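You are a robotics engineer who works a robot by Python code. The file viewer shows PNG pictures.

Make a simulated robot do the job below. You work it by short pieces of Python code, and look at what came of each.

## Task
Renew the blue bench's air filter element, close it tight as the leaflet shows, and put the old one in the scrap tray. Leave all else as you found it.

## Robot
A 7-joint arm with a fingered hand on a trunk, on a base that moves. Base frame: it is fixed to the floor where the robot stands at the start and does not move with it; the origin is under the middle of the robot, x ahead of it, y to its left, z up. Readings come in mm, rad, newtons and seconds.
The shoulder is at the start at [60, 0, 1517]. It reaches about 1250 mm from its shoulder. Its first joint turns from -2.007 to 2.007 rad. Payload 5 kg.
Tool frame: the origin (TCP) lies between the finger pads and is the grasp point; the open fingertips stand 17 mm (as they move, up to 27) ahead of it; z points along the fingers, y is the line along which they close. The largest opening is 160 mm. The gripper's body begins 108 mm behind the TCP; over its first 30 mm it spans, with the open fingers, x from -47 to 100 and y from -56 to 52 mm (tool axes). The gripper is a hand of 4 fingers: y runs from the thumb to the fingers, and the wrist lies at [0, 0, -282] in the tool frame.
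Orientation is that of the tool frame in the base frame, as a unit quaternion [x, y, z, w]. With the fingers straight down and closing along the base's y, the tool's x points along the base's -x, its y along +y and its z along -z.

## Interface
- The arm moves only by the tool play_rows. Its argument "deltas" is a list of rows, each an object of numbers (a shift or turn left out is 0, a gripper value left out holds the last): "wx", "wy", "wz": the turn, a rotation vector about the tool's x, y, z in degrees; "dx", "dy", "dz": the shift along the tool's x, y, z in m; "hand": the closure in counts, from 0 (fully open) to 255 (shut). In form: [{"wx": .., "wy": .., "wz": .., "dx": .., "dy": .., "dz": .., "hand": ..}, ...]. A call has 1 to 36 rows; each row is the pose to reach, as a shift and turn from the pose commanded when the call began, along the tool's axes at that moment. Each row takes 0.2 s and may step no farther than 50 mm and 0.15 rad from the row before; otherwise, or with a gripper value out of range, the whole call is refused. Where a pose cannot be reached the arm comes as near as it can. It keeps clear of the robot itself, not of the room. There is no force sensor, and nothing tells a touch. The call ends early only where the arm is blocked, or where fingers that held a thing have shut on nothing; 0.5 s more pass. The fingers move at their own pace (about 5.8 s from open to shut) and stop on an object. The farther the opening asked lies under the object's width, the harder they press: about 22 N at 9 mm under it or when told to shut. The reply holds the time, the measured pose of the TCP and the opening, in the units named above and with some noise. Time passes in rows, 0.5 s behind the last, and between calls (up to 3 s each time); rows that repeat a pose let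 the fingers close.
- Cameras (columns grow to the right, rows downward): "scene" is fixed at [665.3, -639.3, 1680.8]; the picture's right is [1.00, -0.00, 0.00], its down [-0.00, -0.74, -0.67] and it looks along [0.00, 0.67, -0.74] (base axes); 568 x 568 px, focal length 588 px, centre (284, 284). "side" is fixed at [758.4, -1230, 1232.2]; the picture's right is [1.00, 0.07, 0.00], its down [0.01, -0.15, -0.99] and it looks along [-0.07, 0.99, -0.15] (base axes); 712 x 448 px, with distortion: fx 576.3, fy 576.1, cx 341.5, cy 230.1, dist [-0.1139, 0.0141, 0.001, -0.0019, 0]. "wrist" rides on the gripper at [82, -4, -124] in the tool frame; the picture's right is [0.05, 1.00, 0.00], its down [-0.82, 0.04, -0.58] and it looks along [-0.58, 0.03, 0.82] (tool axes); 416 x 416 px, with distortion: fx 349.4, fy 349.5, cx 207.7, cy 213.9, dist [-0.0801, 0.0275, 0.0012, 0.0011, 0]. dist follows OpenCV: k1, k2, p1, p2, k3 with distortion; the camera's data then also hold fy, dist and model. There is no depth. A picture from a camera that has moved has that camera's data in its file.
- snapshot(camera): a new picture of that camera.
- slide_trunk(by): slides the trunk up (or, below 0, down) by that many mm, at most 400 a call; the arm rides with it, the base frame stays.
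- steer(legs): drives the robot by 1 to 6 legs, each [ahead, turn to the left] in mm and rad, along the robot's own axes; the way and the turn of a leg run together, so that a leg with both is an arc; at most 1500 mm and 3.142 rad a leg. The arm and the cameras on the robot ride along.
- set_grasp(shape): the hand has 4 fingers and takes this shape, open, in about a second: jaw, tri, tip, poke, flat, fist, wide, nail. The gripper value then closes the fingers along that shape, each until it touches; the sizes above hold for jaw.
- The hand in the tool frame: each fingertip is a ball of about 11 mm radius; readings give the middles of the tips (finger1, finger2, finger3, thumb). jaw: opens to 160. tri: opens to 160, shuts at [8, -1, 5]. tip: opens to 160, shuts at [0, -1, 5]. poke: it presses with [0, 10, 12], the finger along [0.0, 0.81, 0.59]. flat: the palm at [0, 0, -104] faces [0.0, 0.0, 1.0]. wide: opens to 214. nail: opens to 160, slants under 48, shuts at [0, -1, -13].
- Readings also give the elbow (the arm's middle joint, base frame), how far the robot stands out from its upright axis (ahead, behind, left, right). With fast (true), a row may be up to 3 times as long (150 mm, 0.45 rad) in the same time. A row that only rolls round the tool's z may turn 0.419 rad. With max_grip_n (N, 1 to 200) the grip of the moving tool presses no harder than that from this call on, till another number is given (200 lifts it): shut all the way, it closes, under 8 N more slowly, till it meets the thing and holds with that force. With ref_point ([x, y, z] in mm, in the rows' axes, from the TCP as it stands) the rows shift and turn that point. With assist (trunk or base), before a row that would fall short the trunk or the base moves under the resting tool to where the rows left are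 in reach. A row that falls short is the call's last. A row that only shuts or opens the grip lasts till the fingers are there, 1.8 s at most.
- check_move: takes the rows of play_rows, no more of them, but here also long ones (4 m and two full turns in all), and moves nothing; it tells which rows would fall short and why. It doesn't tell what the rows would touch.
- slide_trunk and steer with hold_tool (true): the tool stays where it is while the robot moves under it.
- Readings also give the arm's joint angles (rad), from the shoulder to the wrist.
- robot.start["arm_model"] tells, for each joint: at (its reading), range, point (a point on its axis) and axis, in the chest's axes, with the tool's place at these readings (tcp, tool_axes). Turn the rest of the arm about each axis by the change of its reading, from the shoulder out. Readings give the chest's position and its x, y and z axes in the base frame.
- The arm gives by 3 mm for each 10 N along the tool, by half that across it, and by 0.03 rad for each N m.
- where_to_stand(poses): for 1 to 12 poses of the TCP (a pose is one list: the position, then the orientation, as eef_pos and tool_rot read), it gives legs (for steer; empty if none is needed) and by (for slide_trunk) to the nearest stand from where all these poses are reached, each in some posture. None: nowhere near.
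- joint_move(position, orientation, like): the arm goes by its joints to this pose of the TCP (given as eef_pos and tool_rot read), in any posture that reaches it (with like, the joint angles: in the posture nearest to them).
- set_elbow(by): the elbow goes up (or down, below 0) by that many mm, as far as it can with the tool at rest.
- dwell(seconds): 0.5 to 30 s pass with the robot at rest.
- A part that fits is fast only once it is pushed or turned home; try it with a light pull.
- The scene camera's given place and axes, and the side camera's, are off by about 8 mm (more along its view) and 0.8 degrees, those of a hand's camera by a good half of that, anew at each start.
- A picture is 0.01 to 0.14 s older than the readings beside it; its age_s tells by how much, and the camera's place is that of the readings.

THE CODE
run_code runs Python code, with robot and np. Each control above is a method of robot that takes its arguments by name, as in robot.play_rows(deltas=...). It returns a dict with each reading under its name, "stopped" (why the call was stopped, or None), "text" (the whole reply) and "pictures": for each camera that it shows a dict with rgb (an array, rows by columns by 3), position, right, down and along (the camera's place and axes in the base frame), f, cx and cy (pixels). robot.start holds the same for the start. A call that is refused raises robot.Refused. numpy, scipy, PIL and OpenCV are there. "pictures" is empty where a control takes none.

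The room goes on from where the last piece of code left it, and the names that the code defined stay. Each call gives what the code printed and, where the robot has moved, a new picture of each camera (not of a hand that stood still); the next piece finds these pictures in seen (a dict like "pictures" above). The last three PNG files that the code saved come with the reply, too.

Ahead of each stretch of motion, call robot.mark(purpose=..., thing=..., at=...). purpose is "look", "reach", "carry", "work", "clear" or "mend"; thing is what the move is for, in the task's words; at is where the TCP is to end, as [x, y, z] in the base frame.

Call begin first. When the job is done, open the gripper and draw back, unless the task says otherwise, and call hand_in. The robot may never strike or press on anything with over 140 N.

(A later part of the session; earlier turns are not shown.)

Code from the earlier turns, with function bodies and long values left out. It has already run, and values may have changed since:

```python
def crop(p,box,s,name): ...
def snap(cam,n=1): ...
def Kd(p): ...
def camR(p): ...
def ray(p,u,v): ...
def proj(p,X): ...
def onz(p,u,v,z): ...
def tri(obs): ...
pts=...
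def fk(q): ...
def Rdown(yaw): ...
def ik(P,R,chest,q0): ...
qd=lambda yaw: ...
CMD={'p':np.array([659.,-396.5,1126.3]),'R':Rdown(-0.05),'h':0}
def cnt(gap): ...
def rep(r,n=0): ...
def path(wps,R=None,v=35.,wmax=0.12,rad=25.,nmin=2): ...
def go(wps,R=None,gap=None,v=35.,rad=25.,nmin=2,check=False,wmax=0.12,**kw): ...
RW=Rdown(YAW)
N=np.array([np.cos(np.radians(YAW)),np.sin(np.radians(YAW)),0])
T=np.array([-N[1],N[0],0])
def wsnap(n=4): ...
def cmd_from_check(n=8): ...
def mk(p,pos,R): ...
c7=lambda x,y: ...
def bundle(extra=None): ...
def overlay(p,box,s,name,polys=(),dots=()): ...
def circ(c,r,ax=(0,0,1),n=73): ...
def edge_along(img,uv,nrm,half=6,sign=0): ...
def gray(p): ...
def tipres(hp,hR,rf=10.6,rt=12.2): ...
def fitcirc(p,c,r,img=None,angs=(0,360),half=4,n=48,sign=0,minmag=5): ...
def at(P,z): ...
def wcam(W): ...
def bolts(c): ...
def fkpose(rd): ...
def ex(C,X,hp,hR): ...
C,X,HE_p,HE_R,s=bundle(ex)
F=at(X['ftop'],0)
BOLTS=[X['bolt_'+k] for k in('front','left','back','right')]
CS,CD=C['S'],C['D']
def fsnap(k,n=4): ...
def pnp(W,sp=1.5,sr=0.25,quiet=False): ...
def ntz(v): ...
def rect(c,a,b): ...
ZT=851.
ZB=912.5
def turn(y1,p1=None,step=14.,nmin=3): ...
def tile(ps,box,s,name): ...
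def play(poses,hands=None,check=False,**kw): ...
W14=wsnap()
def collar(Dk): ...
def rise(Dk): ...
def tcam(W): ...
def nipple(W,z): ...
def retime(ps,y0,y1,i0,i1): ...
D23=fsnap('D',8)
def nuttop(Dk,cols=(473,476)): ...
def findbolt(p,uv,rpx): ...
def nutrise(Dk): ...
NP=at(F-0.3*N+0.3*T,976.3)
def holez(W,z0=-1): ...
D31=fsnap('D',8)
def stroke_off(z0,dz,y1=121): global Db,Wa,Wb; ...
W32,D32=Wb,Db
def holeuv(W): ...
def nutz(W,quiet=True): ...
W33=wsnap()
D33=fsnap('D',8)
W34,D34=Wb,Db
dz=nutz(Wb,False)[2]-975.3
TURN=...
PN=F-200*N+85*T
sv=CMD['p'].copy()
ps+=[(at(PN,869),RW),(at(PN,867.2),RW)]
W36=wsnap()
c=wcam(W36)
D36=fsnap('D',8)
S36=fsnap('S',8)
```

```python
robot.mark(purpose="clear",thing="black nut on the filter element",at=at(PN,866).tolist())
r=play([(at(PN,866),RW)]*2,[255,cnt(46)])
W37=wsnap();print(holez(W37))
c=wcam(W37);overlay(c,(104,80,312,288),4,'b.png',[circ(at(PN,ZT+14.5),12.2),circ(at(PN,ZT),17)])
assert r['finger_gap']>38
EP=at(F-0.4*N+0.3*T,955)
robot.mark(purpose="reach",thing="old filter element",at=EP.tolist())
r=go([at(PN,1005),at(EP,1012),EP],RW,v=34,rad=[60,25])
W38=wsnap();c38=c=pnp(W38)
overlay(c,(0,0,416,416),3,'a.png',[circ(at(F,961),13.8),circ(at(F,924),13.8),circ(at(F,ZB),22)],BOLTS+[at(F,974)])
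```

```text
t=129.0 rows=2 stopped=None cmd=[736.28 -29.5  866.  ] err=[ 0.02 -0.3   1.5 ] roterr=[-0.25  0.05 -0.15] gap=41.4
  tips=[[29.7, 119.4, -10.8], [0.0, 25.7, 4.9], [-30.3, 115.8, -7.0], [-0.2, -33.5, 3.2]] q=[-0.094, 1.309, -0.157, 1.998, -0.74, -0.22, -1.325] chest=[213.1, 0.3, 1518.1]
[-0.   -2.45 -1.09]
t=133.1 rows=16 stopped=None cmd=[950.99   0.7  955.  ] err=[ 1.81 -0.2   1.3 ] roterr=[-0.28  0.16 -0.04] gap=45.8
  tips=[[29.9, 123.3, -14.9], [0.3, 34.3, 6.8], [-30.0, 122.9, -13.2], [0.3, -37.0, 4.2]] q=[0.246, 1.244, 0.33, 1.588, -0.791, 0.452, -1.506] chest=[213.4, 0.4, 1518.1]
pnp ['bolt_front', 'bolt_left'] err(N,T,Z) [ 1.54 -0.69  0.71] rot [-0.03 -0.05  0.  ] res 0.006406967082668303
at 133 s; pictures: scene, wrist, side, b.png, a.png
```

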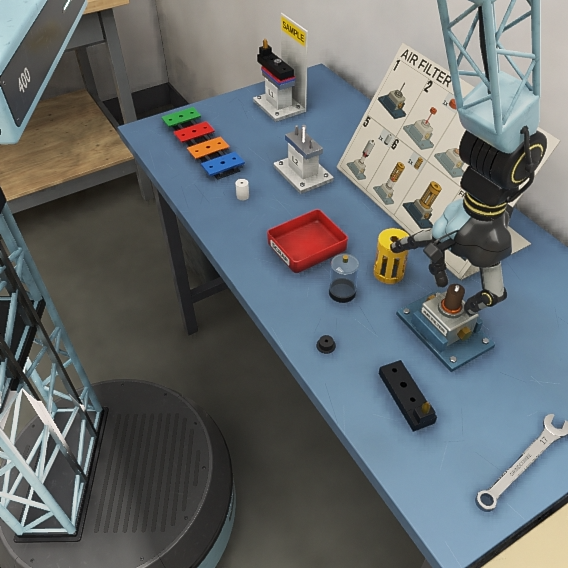

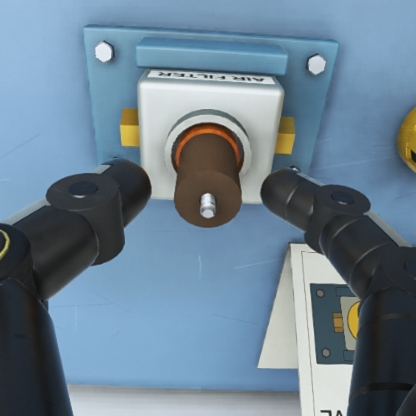

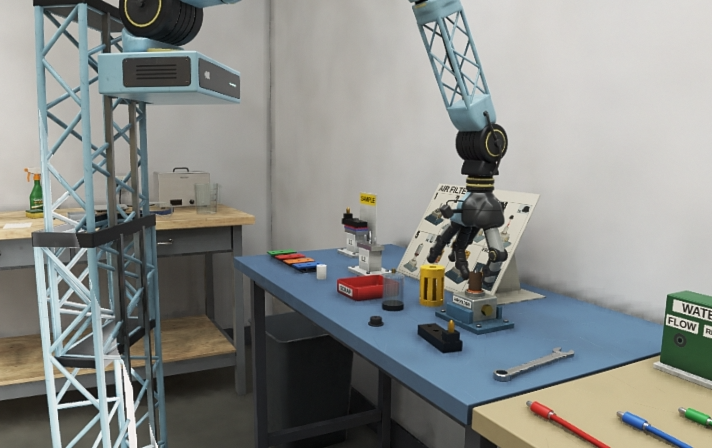

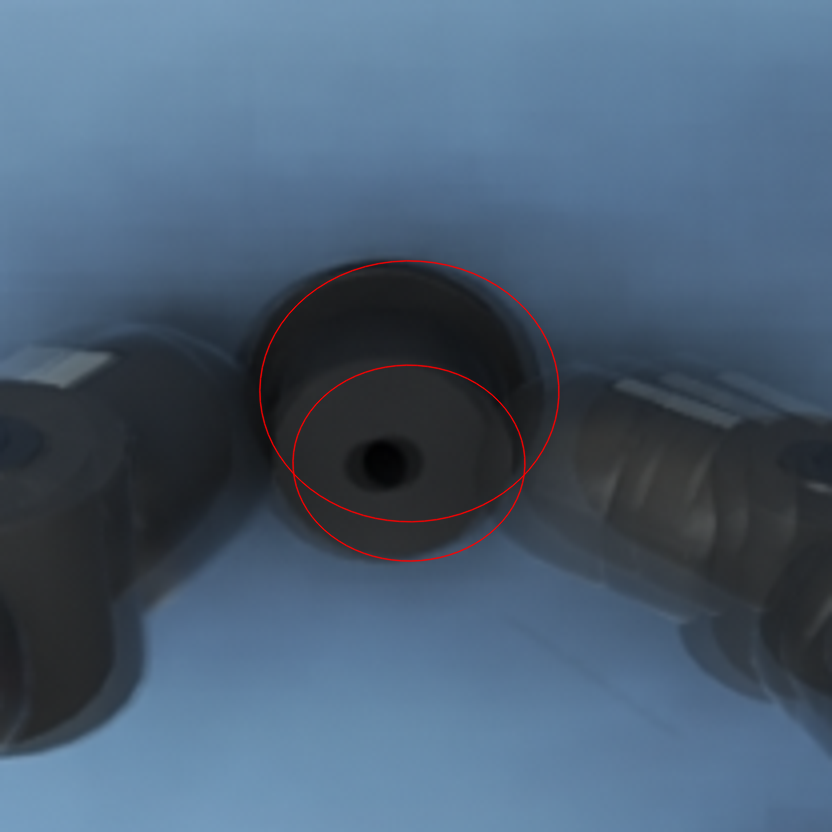

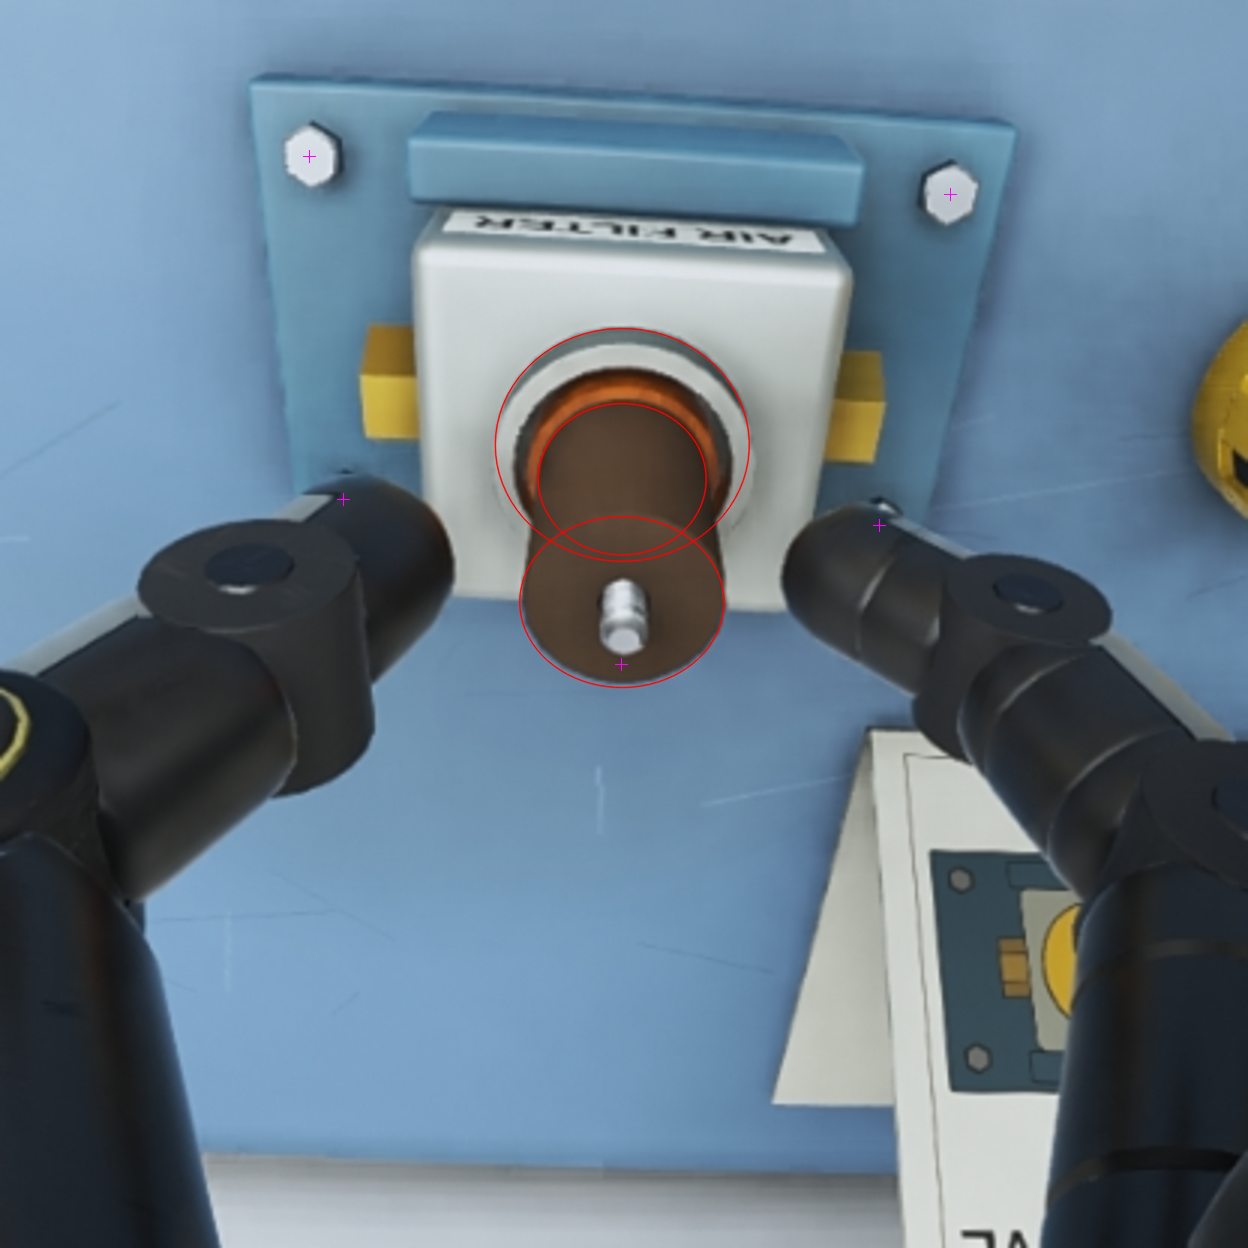

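```python
D38=fsnap('D',8);S38=fsnap('S',8)
cc,rr,e,_=fitcirc(c38,at(F,961),13.6,minmag=2,half=3);print('old top',ntz(cc-F),rr,e)
EP=at(F-1.5*N+0.7*T,954.5)
r=play([(EP,RW)]*2,[cnt(42),255],max_grip_n=10)
W39=wsnap();c39=pnp(W39)
robot.mark(purpose="carry",thing="old filter element",at=at(EP,997).tolist())
r=go([at(EP+0.5*N,997)],RW,v=9)
W40=wsnap();c40=c=pnp(W40);D40=fsnap('D',8);S40=fsnap('S',8)
overlay(c,(0,0,416,416),3,'a.png',[circ(at(F,961+42.5),13.6),circ(at(F,924+42.5),13.6),circ(at(F,ZB),22)],BOLTS+[at(F,969.5)])
tile([D38,D40],(455,235,495,302),14,'c.png')
```

```text
old top [ -0.79   0.21 961.  ] 13.80016177253265 0.07441140182905315
t=135.0 rows=2 stopped=None cmd=[949.84   0.47 954.5 ] err=[ 0.86 -0.97  0.1 ] roterr=[-0.25  0.05 -0.04] gap=25.3
  tips=[[29.9, 110.9, -4.3], [0.0, 21.9, 6.3], [-29.7, 110.8, -3.5], [0.3, -24.5, 4.3]] q=[0.246, 1.244, 0.328, 1.592, -0.792, 0.445, -1.504] chest=[213.4, 0.4, 1518.1]
pnp ['bolt_front', 'bolt_left', 'bolt_back', 'bolt_right'] err(N,T,Z) [-1.27 -0.5   1.38] rot [-0.27 -0.94 -0.11] res 1.2511414634030302
t=136.7 rows=7 stopped=None cmd=[950.27   0.73 997.  ] err=[-0.47 -1.03  0.4 ] roterr=[-0.25  0.05 -0.04] gap=24.8
  tips=[[30.1, 95.1, 5.5], [0.0, 21.9, 6.3], [-29.6, 94.6, 4.6], [0.1, -23.8, 4.7]] q=[0.264, 1.171, 0.353, 1.641, -0.775, 0.476, -1.513] chest=[213.4, 0.4, 1518.1]
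pnp ['bolt_front', 'bolt_left', 'bolt_back', 'bolt_right'] err(N,T,Z) [ 0.86 -0.2  -0.06] rot [0.   0.02 0.06] res 0.058218239049949716
at 137 s; pictures: scene, wrist, side, a.png, c.png
```

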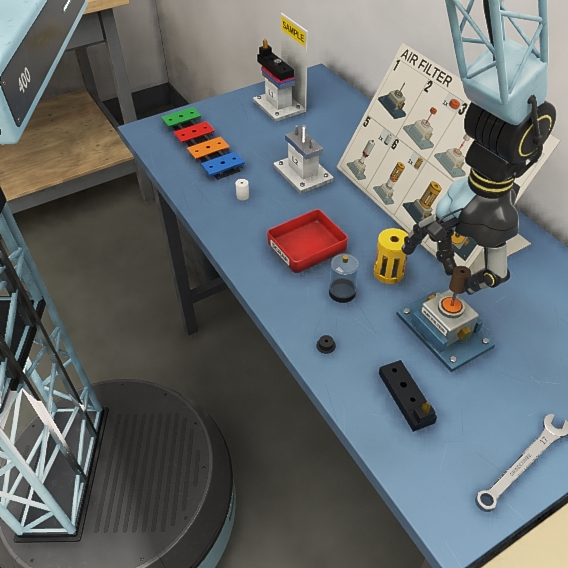

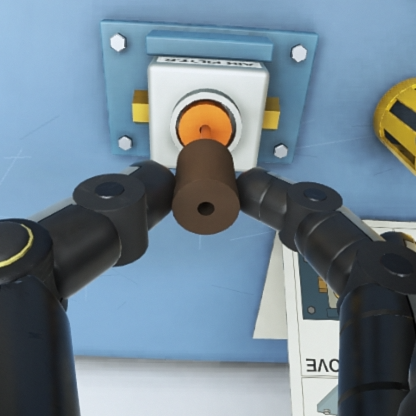

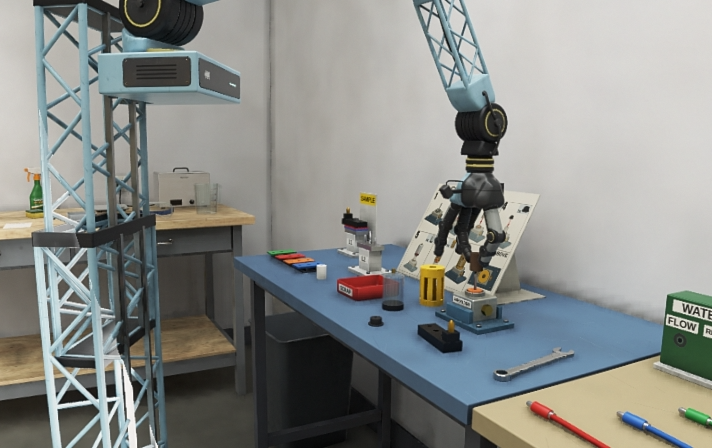

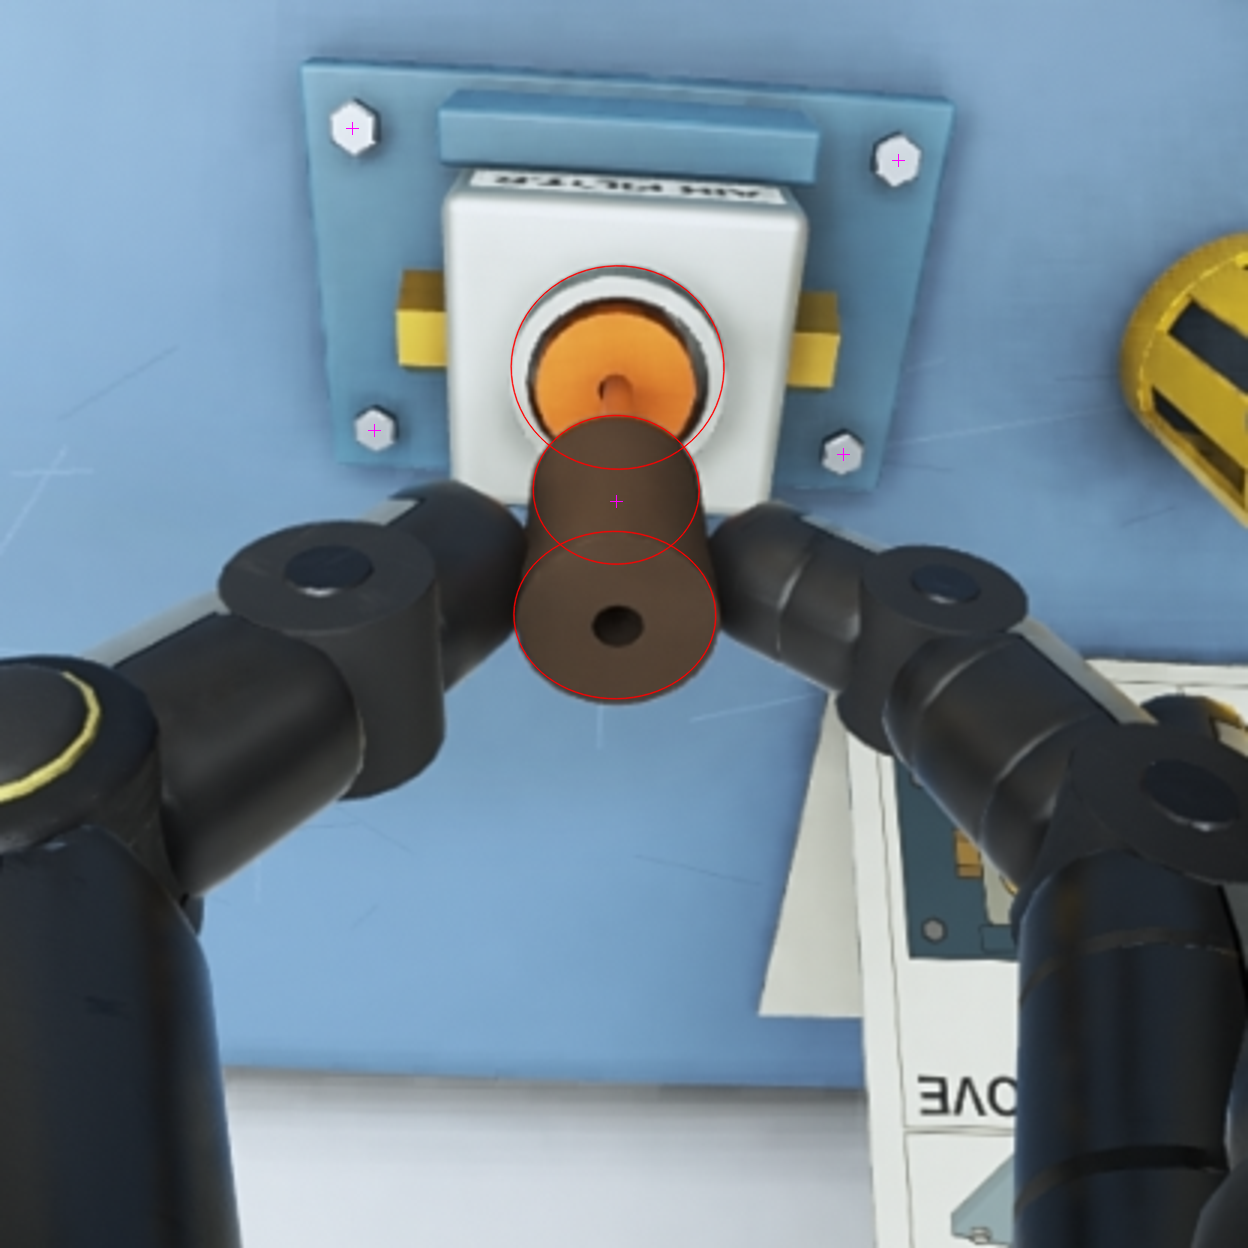

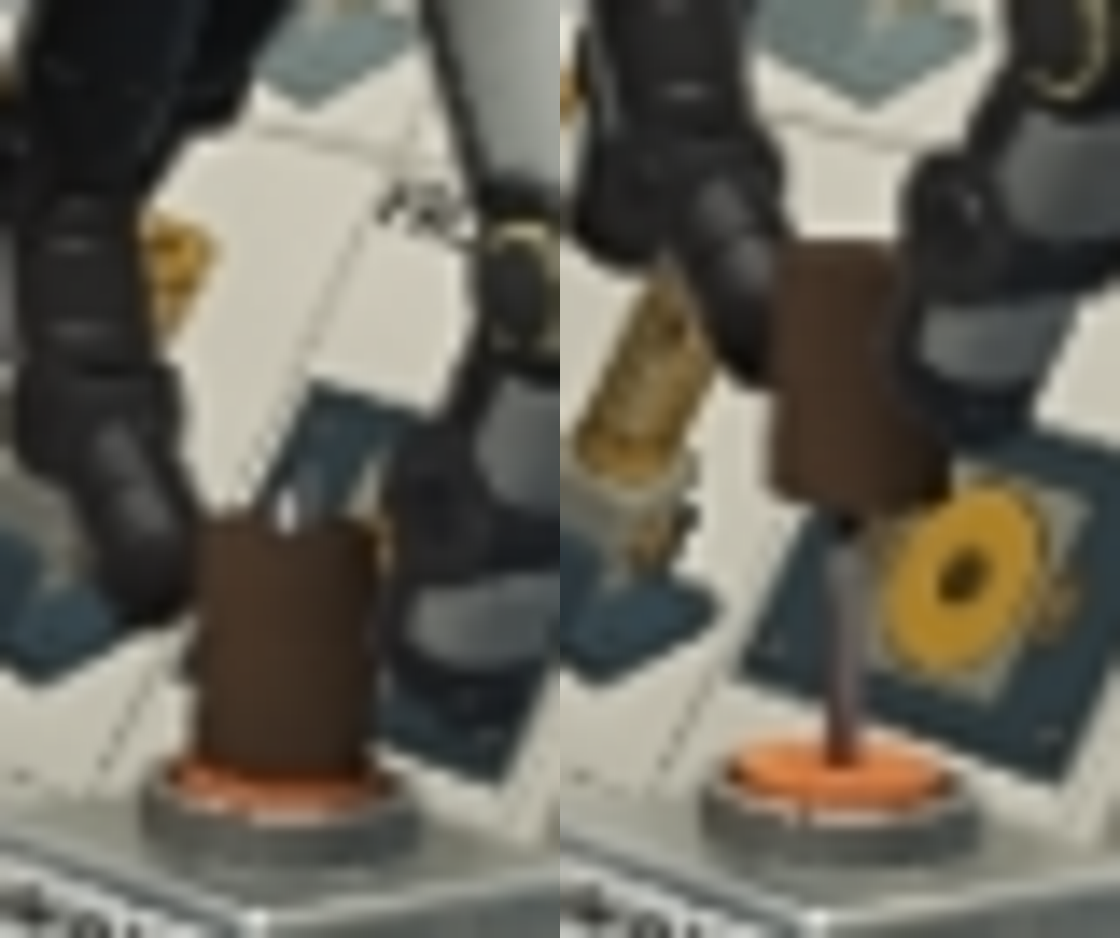

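```python
TR=F-86.5*N+318.5*T
S=S40
overlay(S,(220,110,370,290),7,'a.png',[rect(at(TR,879),65,53),rect(at(TR,851),65,53),circ(at(X['elem_top'],888),13.6),circ(at(X['elem_top'],851),13.6)])
overlay(D40,(290,235,420,315),9,'b.png',[rect(at(TR,879),65,53),rect(at(TR,851),65,53),circ(at(X['elem_top'],888),13.6),circ(at(X['elem_top'],851),13.6)])
overlay(wcam(W14),(40,300,240,416),6,'c.png',[rect(at(TR,879),65,53),rect(at(TR,851),65,53)])
print('elem',ntz(onz(CS,*pts['elem_top'][0],888)-F),ntz(X['elem_top']-F),'L2',ntz(X['L2stud']-F))
for uv in ((150+238/4,700/4),(150+381/4,652/4),(150+270/4,718/4),(150+360/4,685/4)): print('rack',ntz(onz(CS,*uv,862)-F))
for uv in ((150+495/4,655/4),(150+604/4,765/4)): print('L2 plate',ntz(onz(CS,*uv,861)-F))
```

```text
elem [-124.81  524.02  888.  ] [-126.28  520.79  890.76] L2 [ 34.09 522.11 978.29]
rack [-159.45  618.62  862.  ]
rack [-67.52 615.2  862.  ]
rack [-151.43  593.94  862.  ]
rack [-93.16 593.81 862.  ]
L2 plate [-11.53 578.32 861.  ]
L2 plate [-12.   458.52 861.  ]
at 137 s; pictures: a.png, b.png, c.png
```

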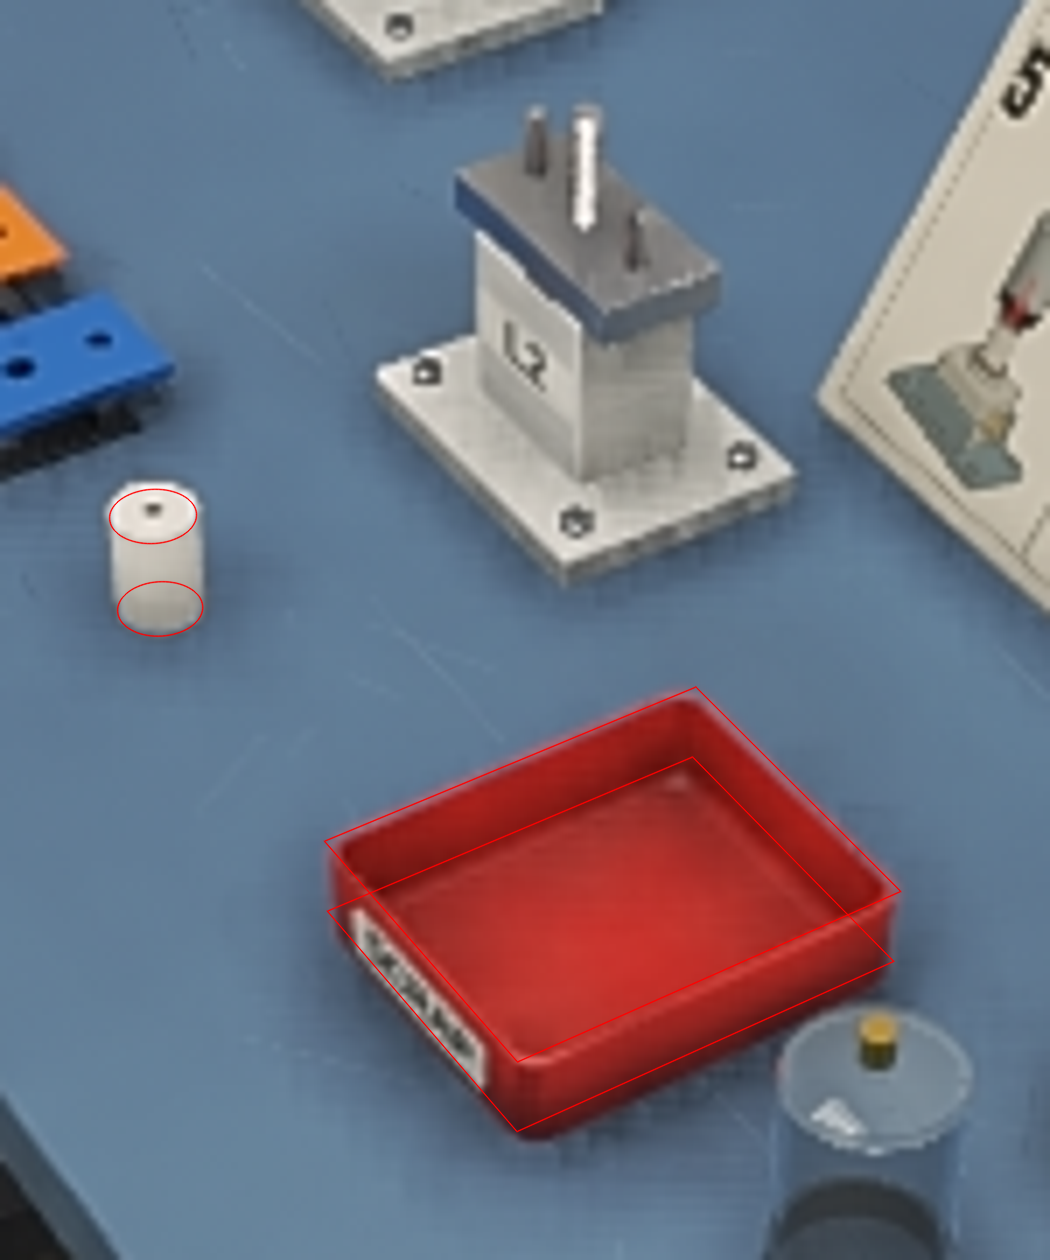

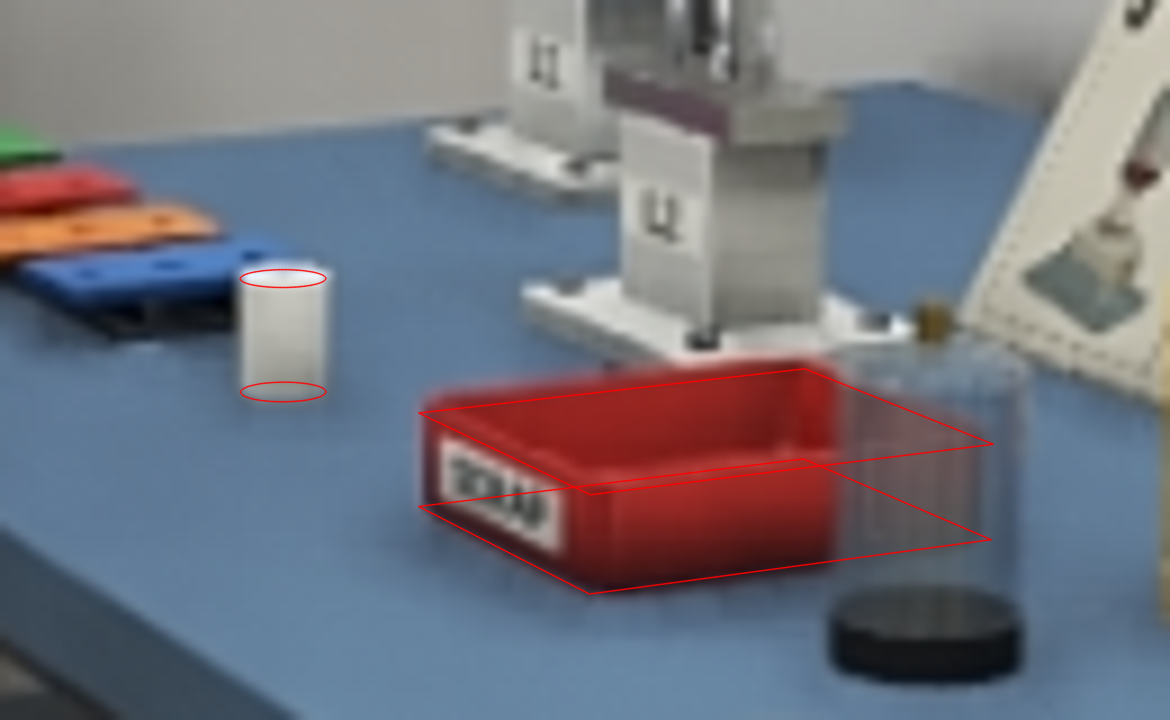

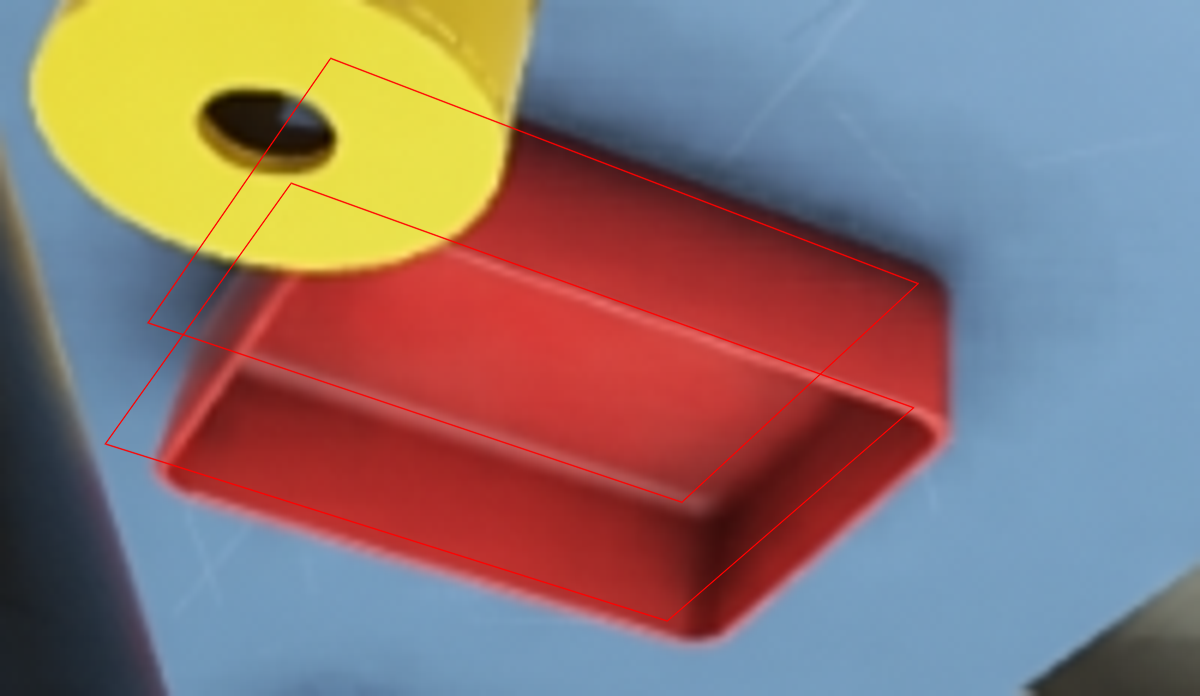

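```python
TR=F-90*N+315*T
R121=Rdown(121)
robot.mark(purpose="carry",thing="old filter element",at=at(TR,887.5).tolist())
ps=path([at(CMD['p'],1030),at(TR,1015),at(TR,893)],RW,v=30,rad=[16,70])
ps=retime(ps,31,121,3,len(ps)-3)+[(at(TR,889.5),R121),(at(TR,887.5),R121)]
print(len(ps),play(ps,check=True)['text'])
r=play(ps)
W41=wsnap();c=wcam(W41)
overlay(c,(0,0,416,416),3,'a.png',[rect(at(TR,883),65,53),circ(at(TR,854),13.8)])
D=fsnap('D');crop(D,(290,215,420,325),9,'b.png')
S=fsnap('S');crop(S,(220,150,380,310),7,'c.png')
```

```text
23 every row is in reach
fingertips at the last pose, as now bent (base frame): [[646.0, 150.0, 883.0], [693.0, 213.0, 882.0], [615.0, 201.0, 883.0], [733.0, 237.0, 884.0]]
t=141.8 rows=23 stopped=None cmd=[712.11 224.3  887.5 ] err=[-0.61  0.6   0.7 ] roterr=[-0.24  0.27 -0.23] gap=24.8
  tips=[[30.1, 95.1, 5.5], [0.0, 21.9, 6.3], [-29.6, 94.6, 4.6], [0.1, -23.8, 4.7]] q=[-0.26, 1.272, 0.211, 1.97, -1.979, 0.223, -1.361] chest=[213.1, -0.3, 1517.2]
at 142 s; pictures: scene, wrist, side, a.png, b.png, c.png
```

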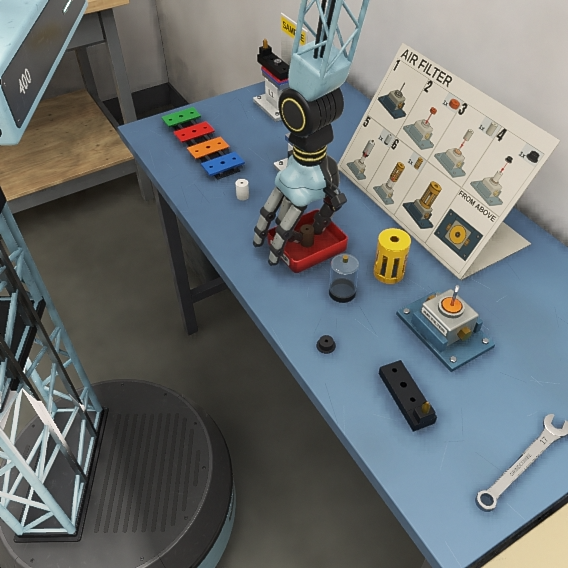

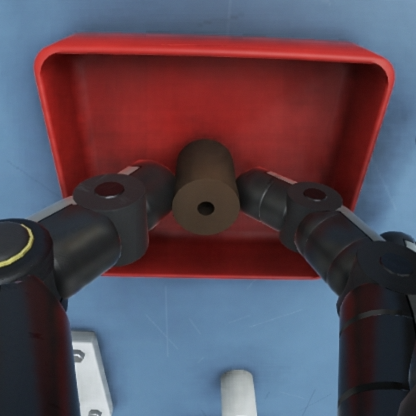

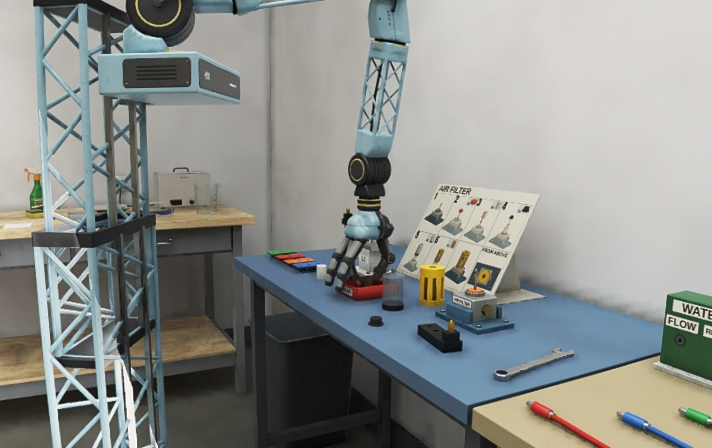

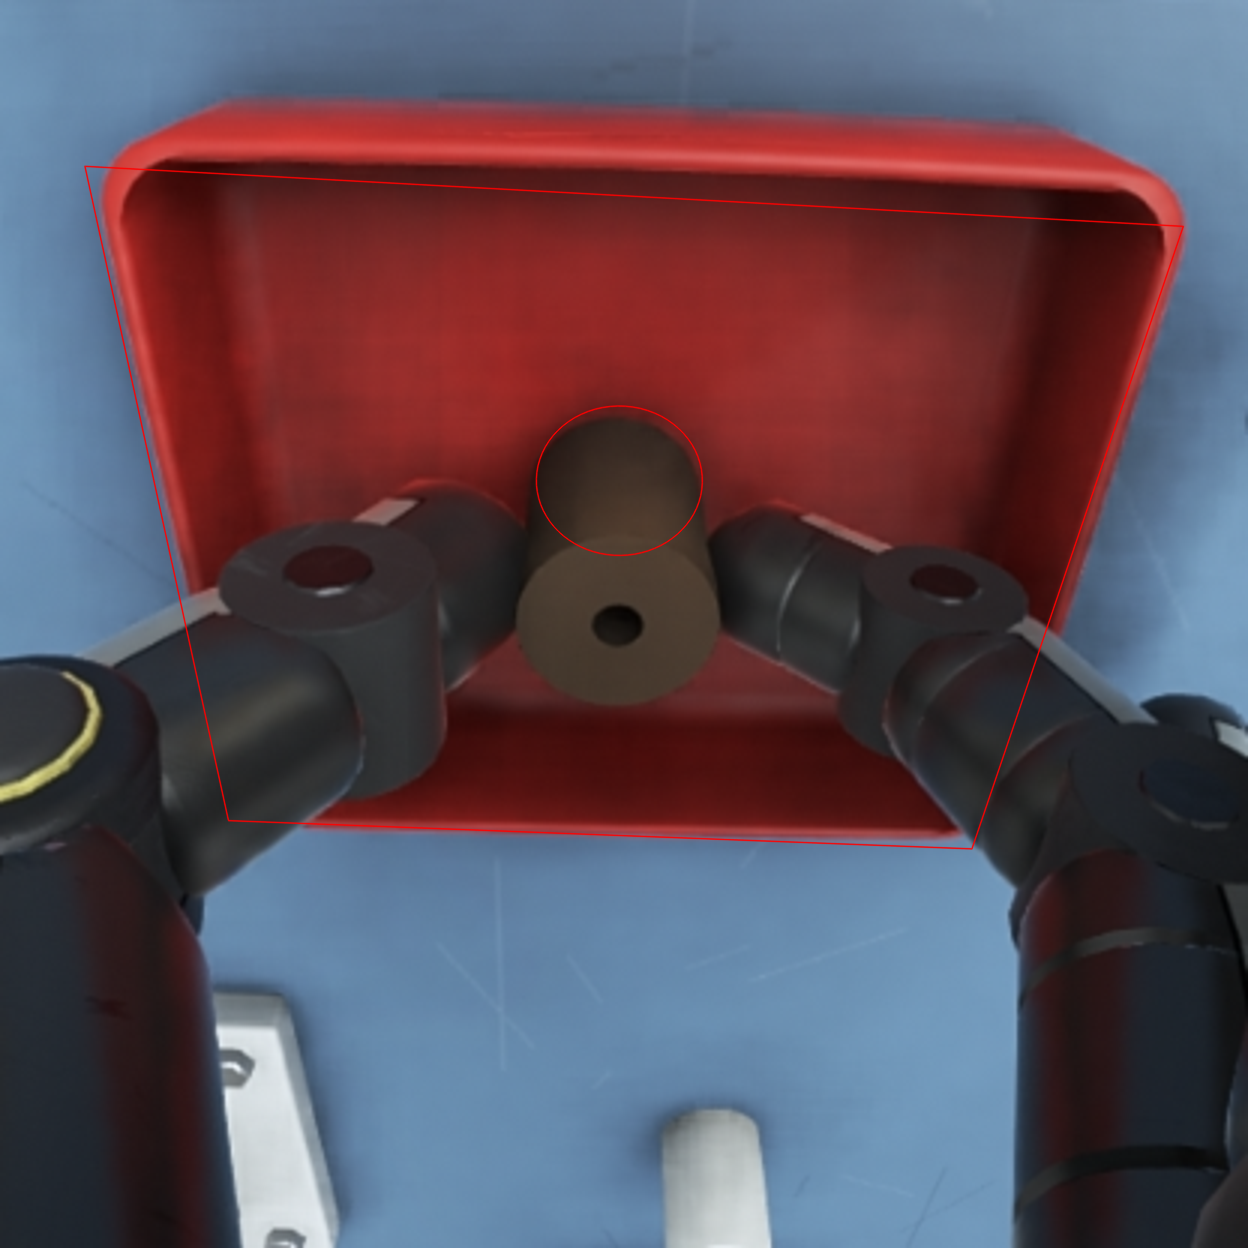

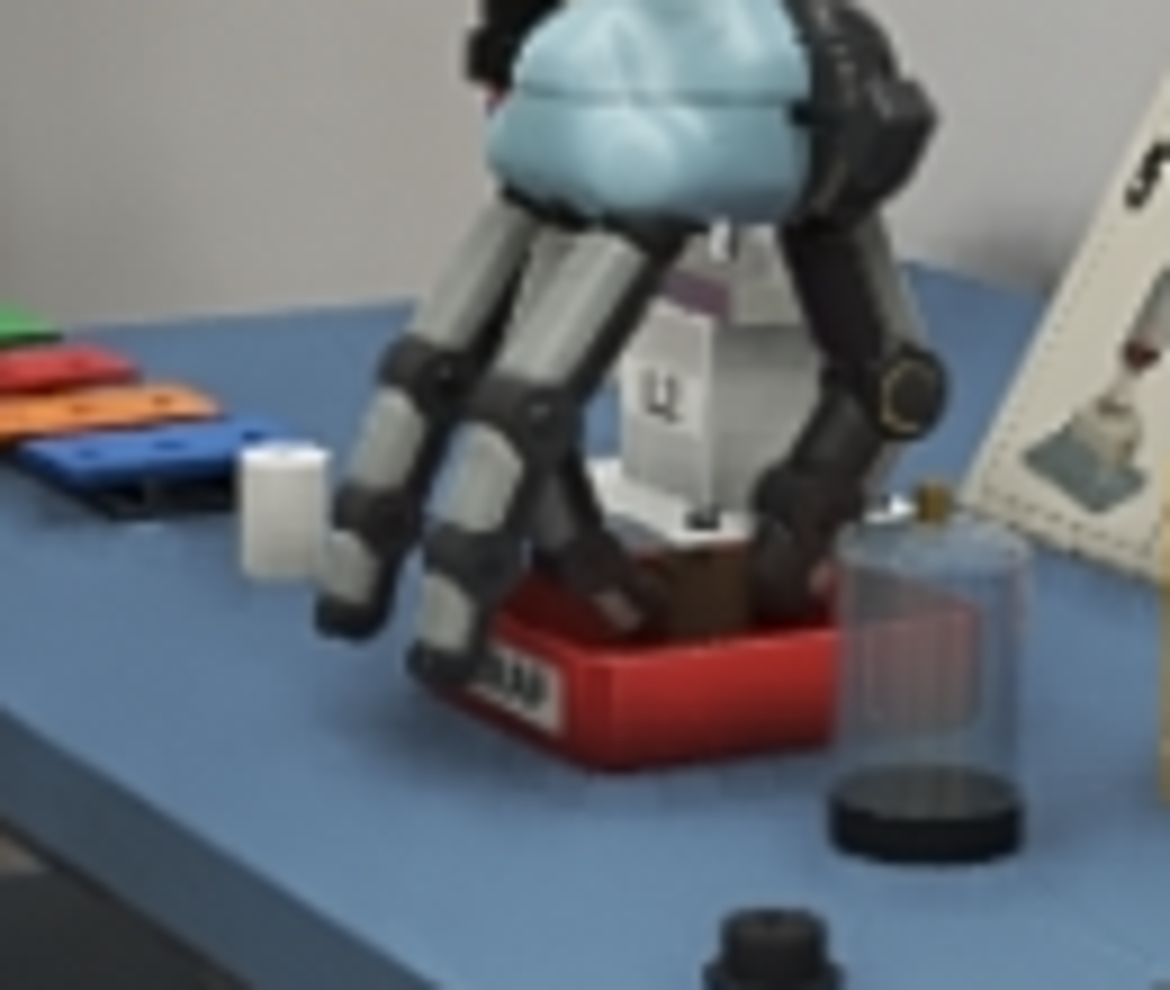

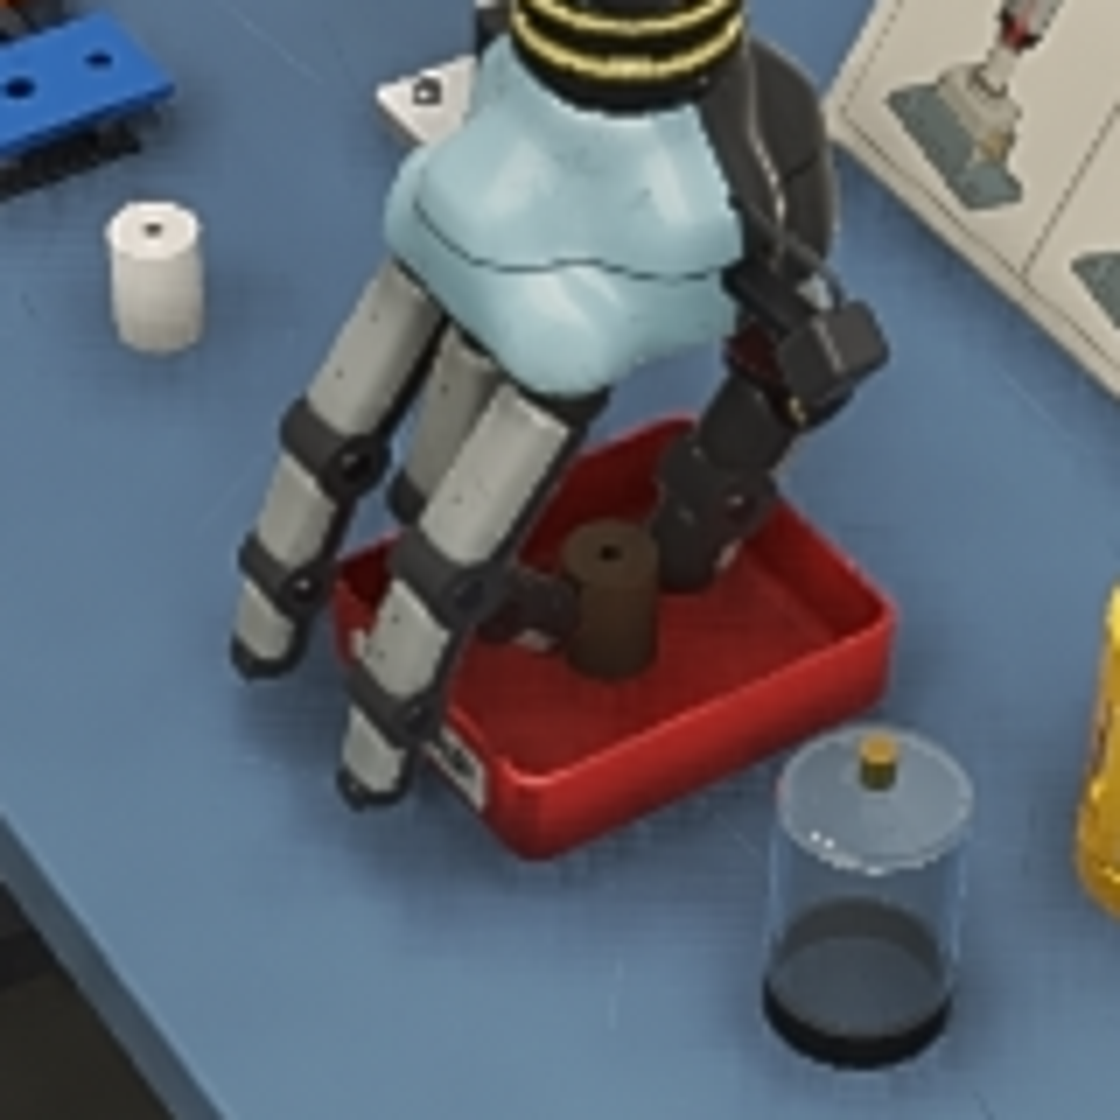

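```python
c=wcam(W41);Pn=onz(c,711/3,1108/3,ZT);dv=at(Pn-c['position'],0);dv/=np.linalg.norm(dv);EN=at(Pn+13.8*dv,0);print(ntz(EN-F),ntz(X['elem_top']-F))
robot.mark(purpose="clear",thing="old filter element",at=at(TR,885.3).tolist())
r=play([(at(TR,885.3),R121)]*2,[255,cnt(46)])
assert r['finger_gap']>38
EN=at((EN*2+X['elem_top'])/3,0)
robot.mark(purpose="reach",thing="new filter element",at=at(EN,884).tolist())
r=go([at(TR,945),at(EN,945),at(EN,884)],R121,v=28,rad=[25,25])
W42=wsnap();c=wcam(W42)
overlay(c,(0,0,416,416),3,'a.png',[circ(at(EN,851),13.8),circ(at(EN,890),13.8)])
D42=fsnap('D');crop(D42,(280,205,410,315),9,'b.png')
```

```text
[-127.28  520.96    0.  ] [-126.28  520.79  890.76]
t=143.6 rows=2 stopped=None cmd=[712.11 224.3  885.3 ] err=[0.29 0.5  0.3 ] roterr=[-0.24  0.27 -0.23] gap=45.6
  tips=[[29.5, 125.2, -14.4], [-0.7, 33.0, 5.8], [-29.9, 119.9, -10.3], [1.2, -36.4, 3.4]] q=[-0.26, 1.276, 0.211, 1.967, -1.981, 0.223, -1.36] chest=[213.0, 0.0, 1517.2]
t=147.0 rows=15 stopped=None cmd=[574.39 381.76 884.  ] err=[-0.89  0.14  0.  ] roterr=[-0.04  0.16  0.08] gap=46.0
  tips=[[29.5, 125.2, -14.4], [-0.7, 33.0, 5.8], [-29.7, 123.9, -14.6], [1.2, -36.4, 3.4]] q=[-0.504, 1.333, 0.396, 1.981, -1.934, 0.414, -1.114] chest=[213.0, 0.1, 1516.8]
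at 147 s; pictures: scene, wrist, side, a.png, b.png
```

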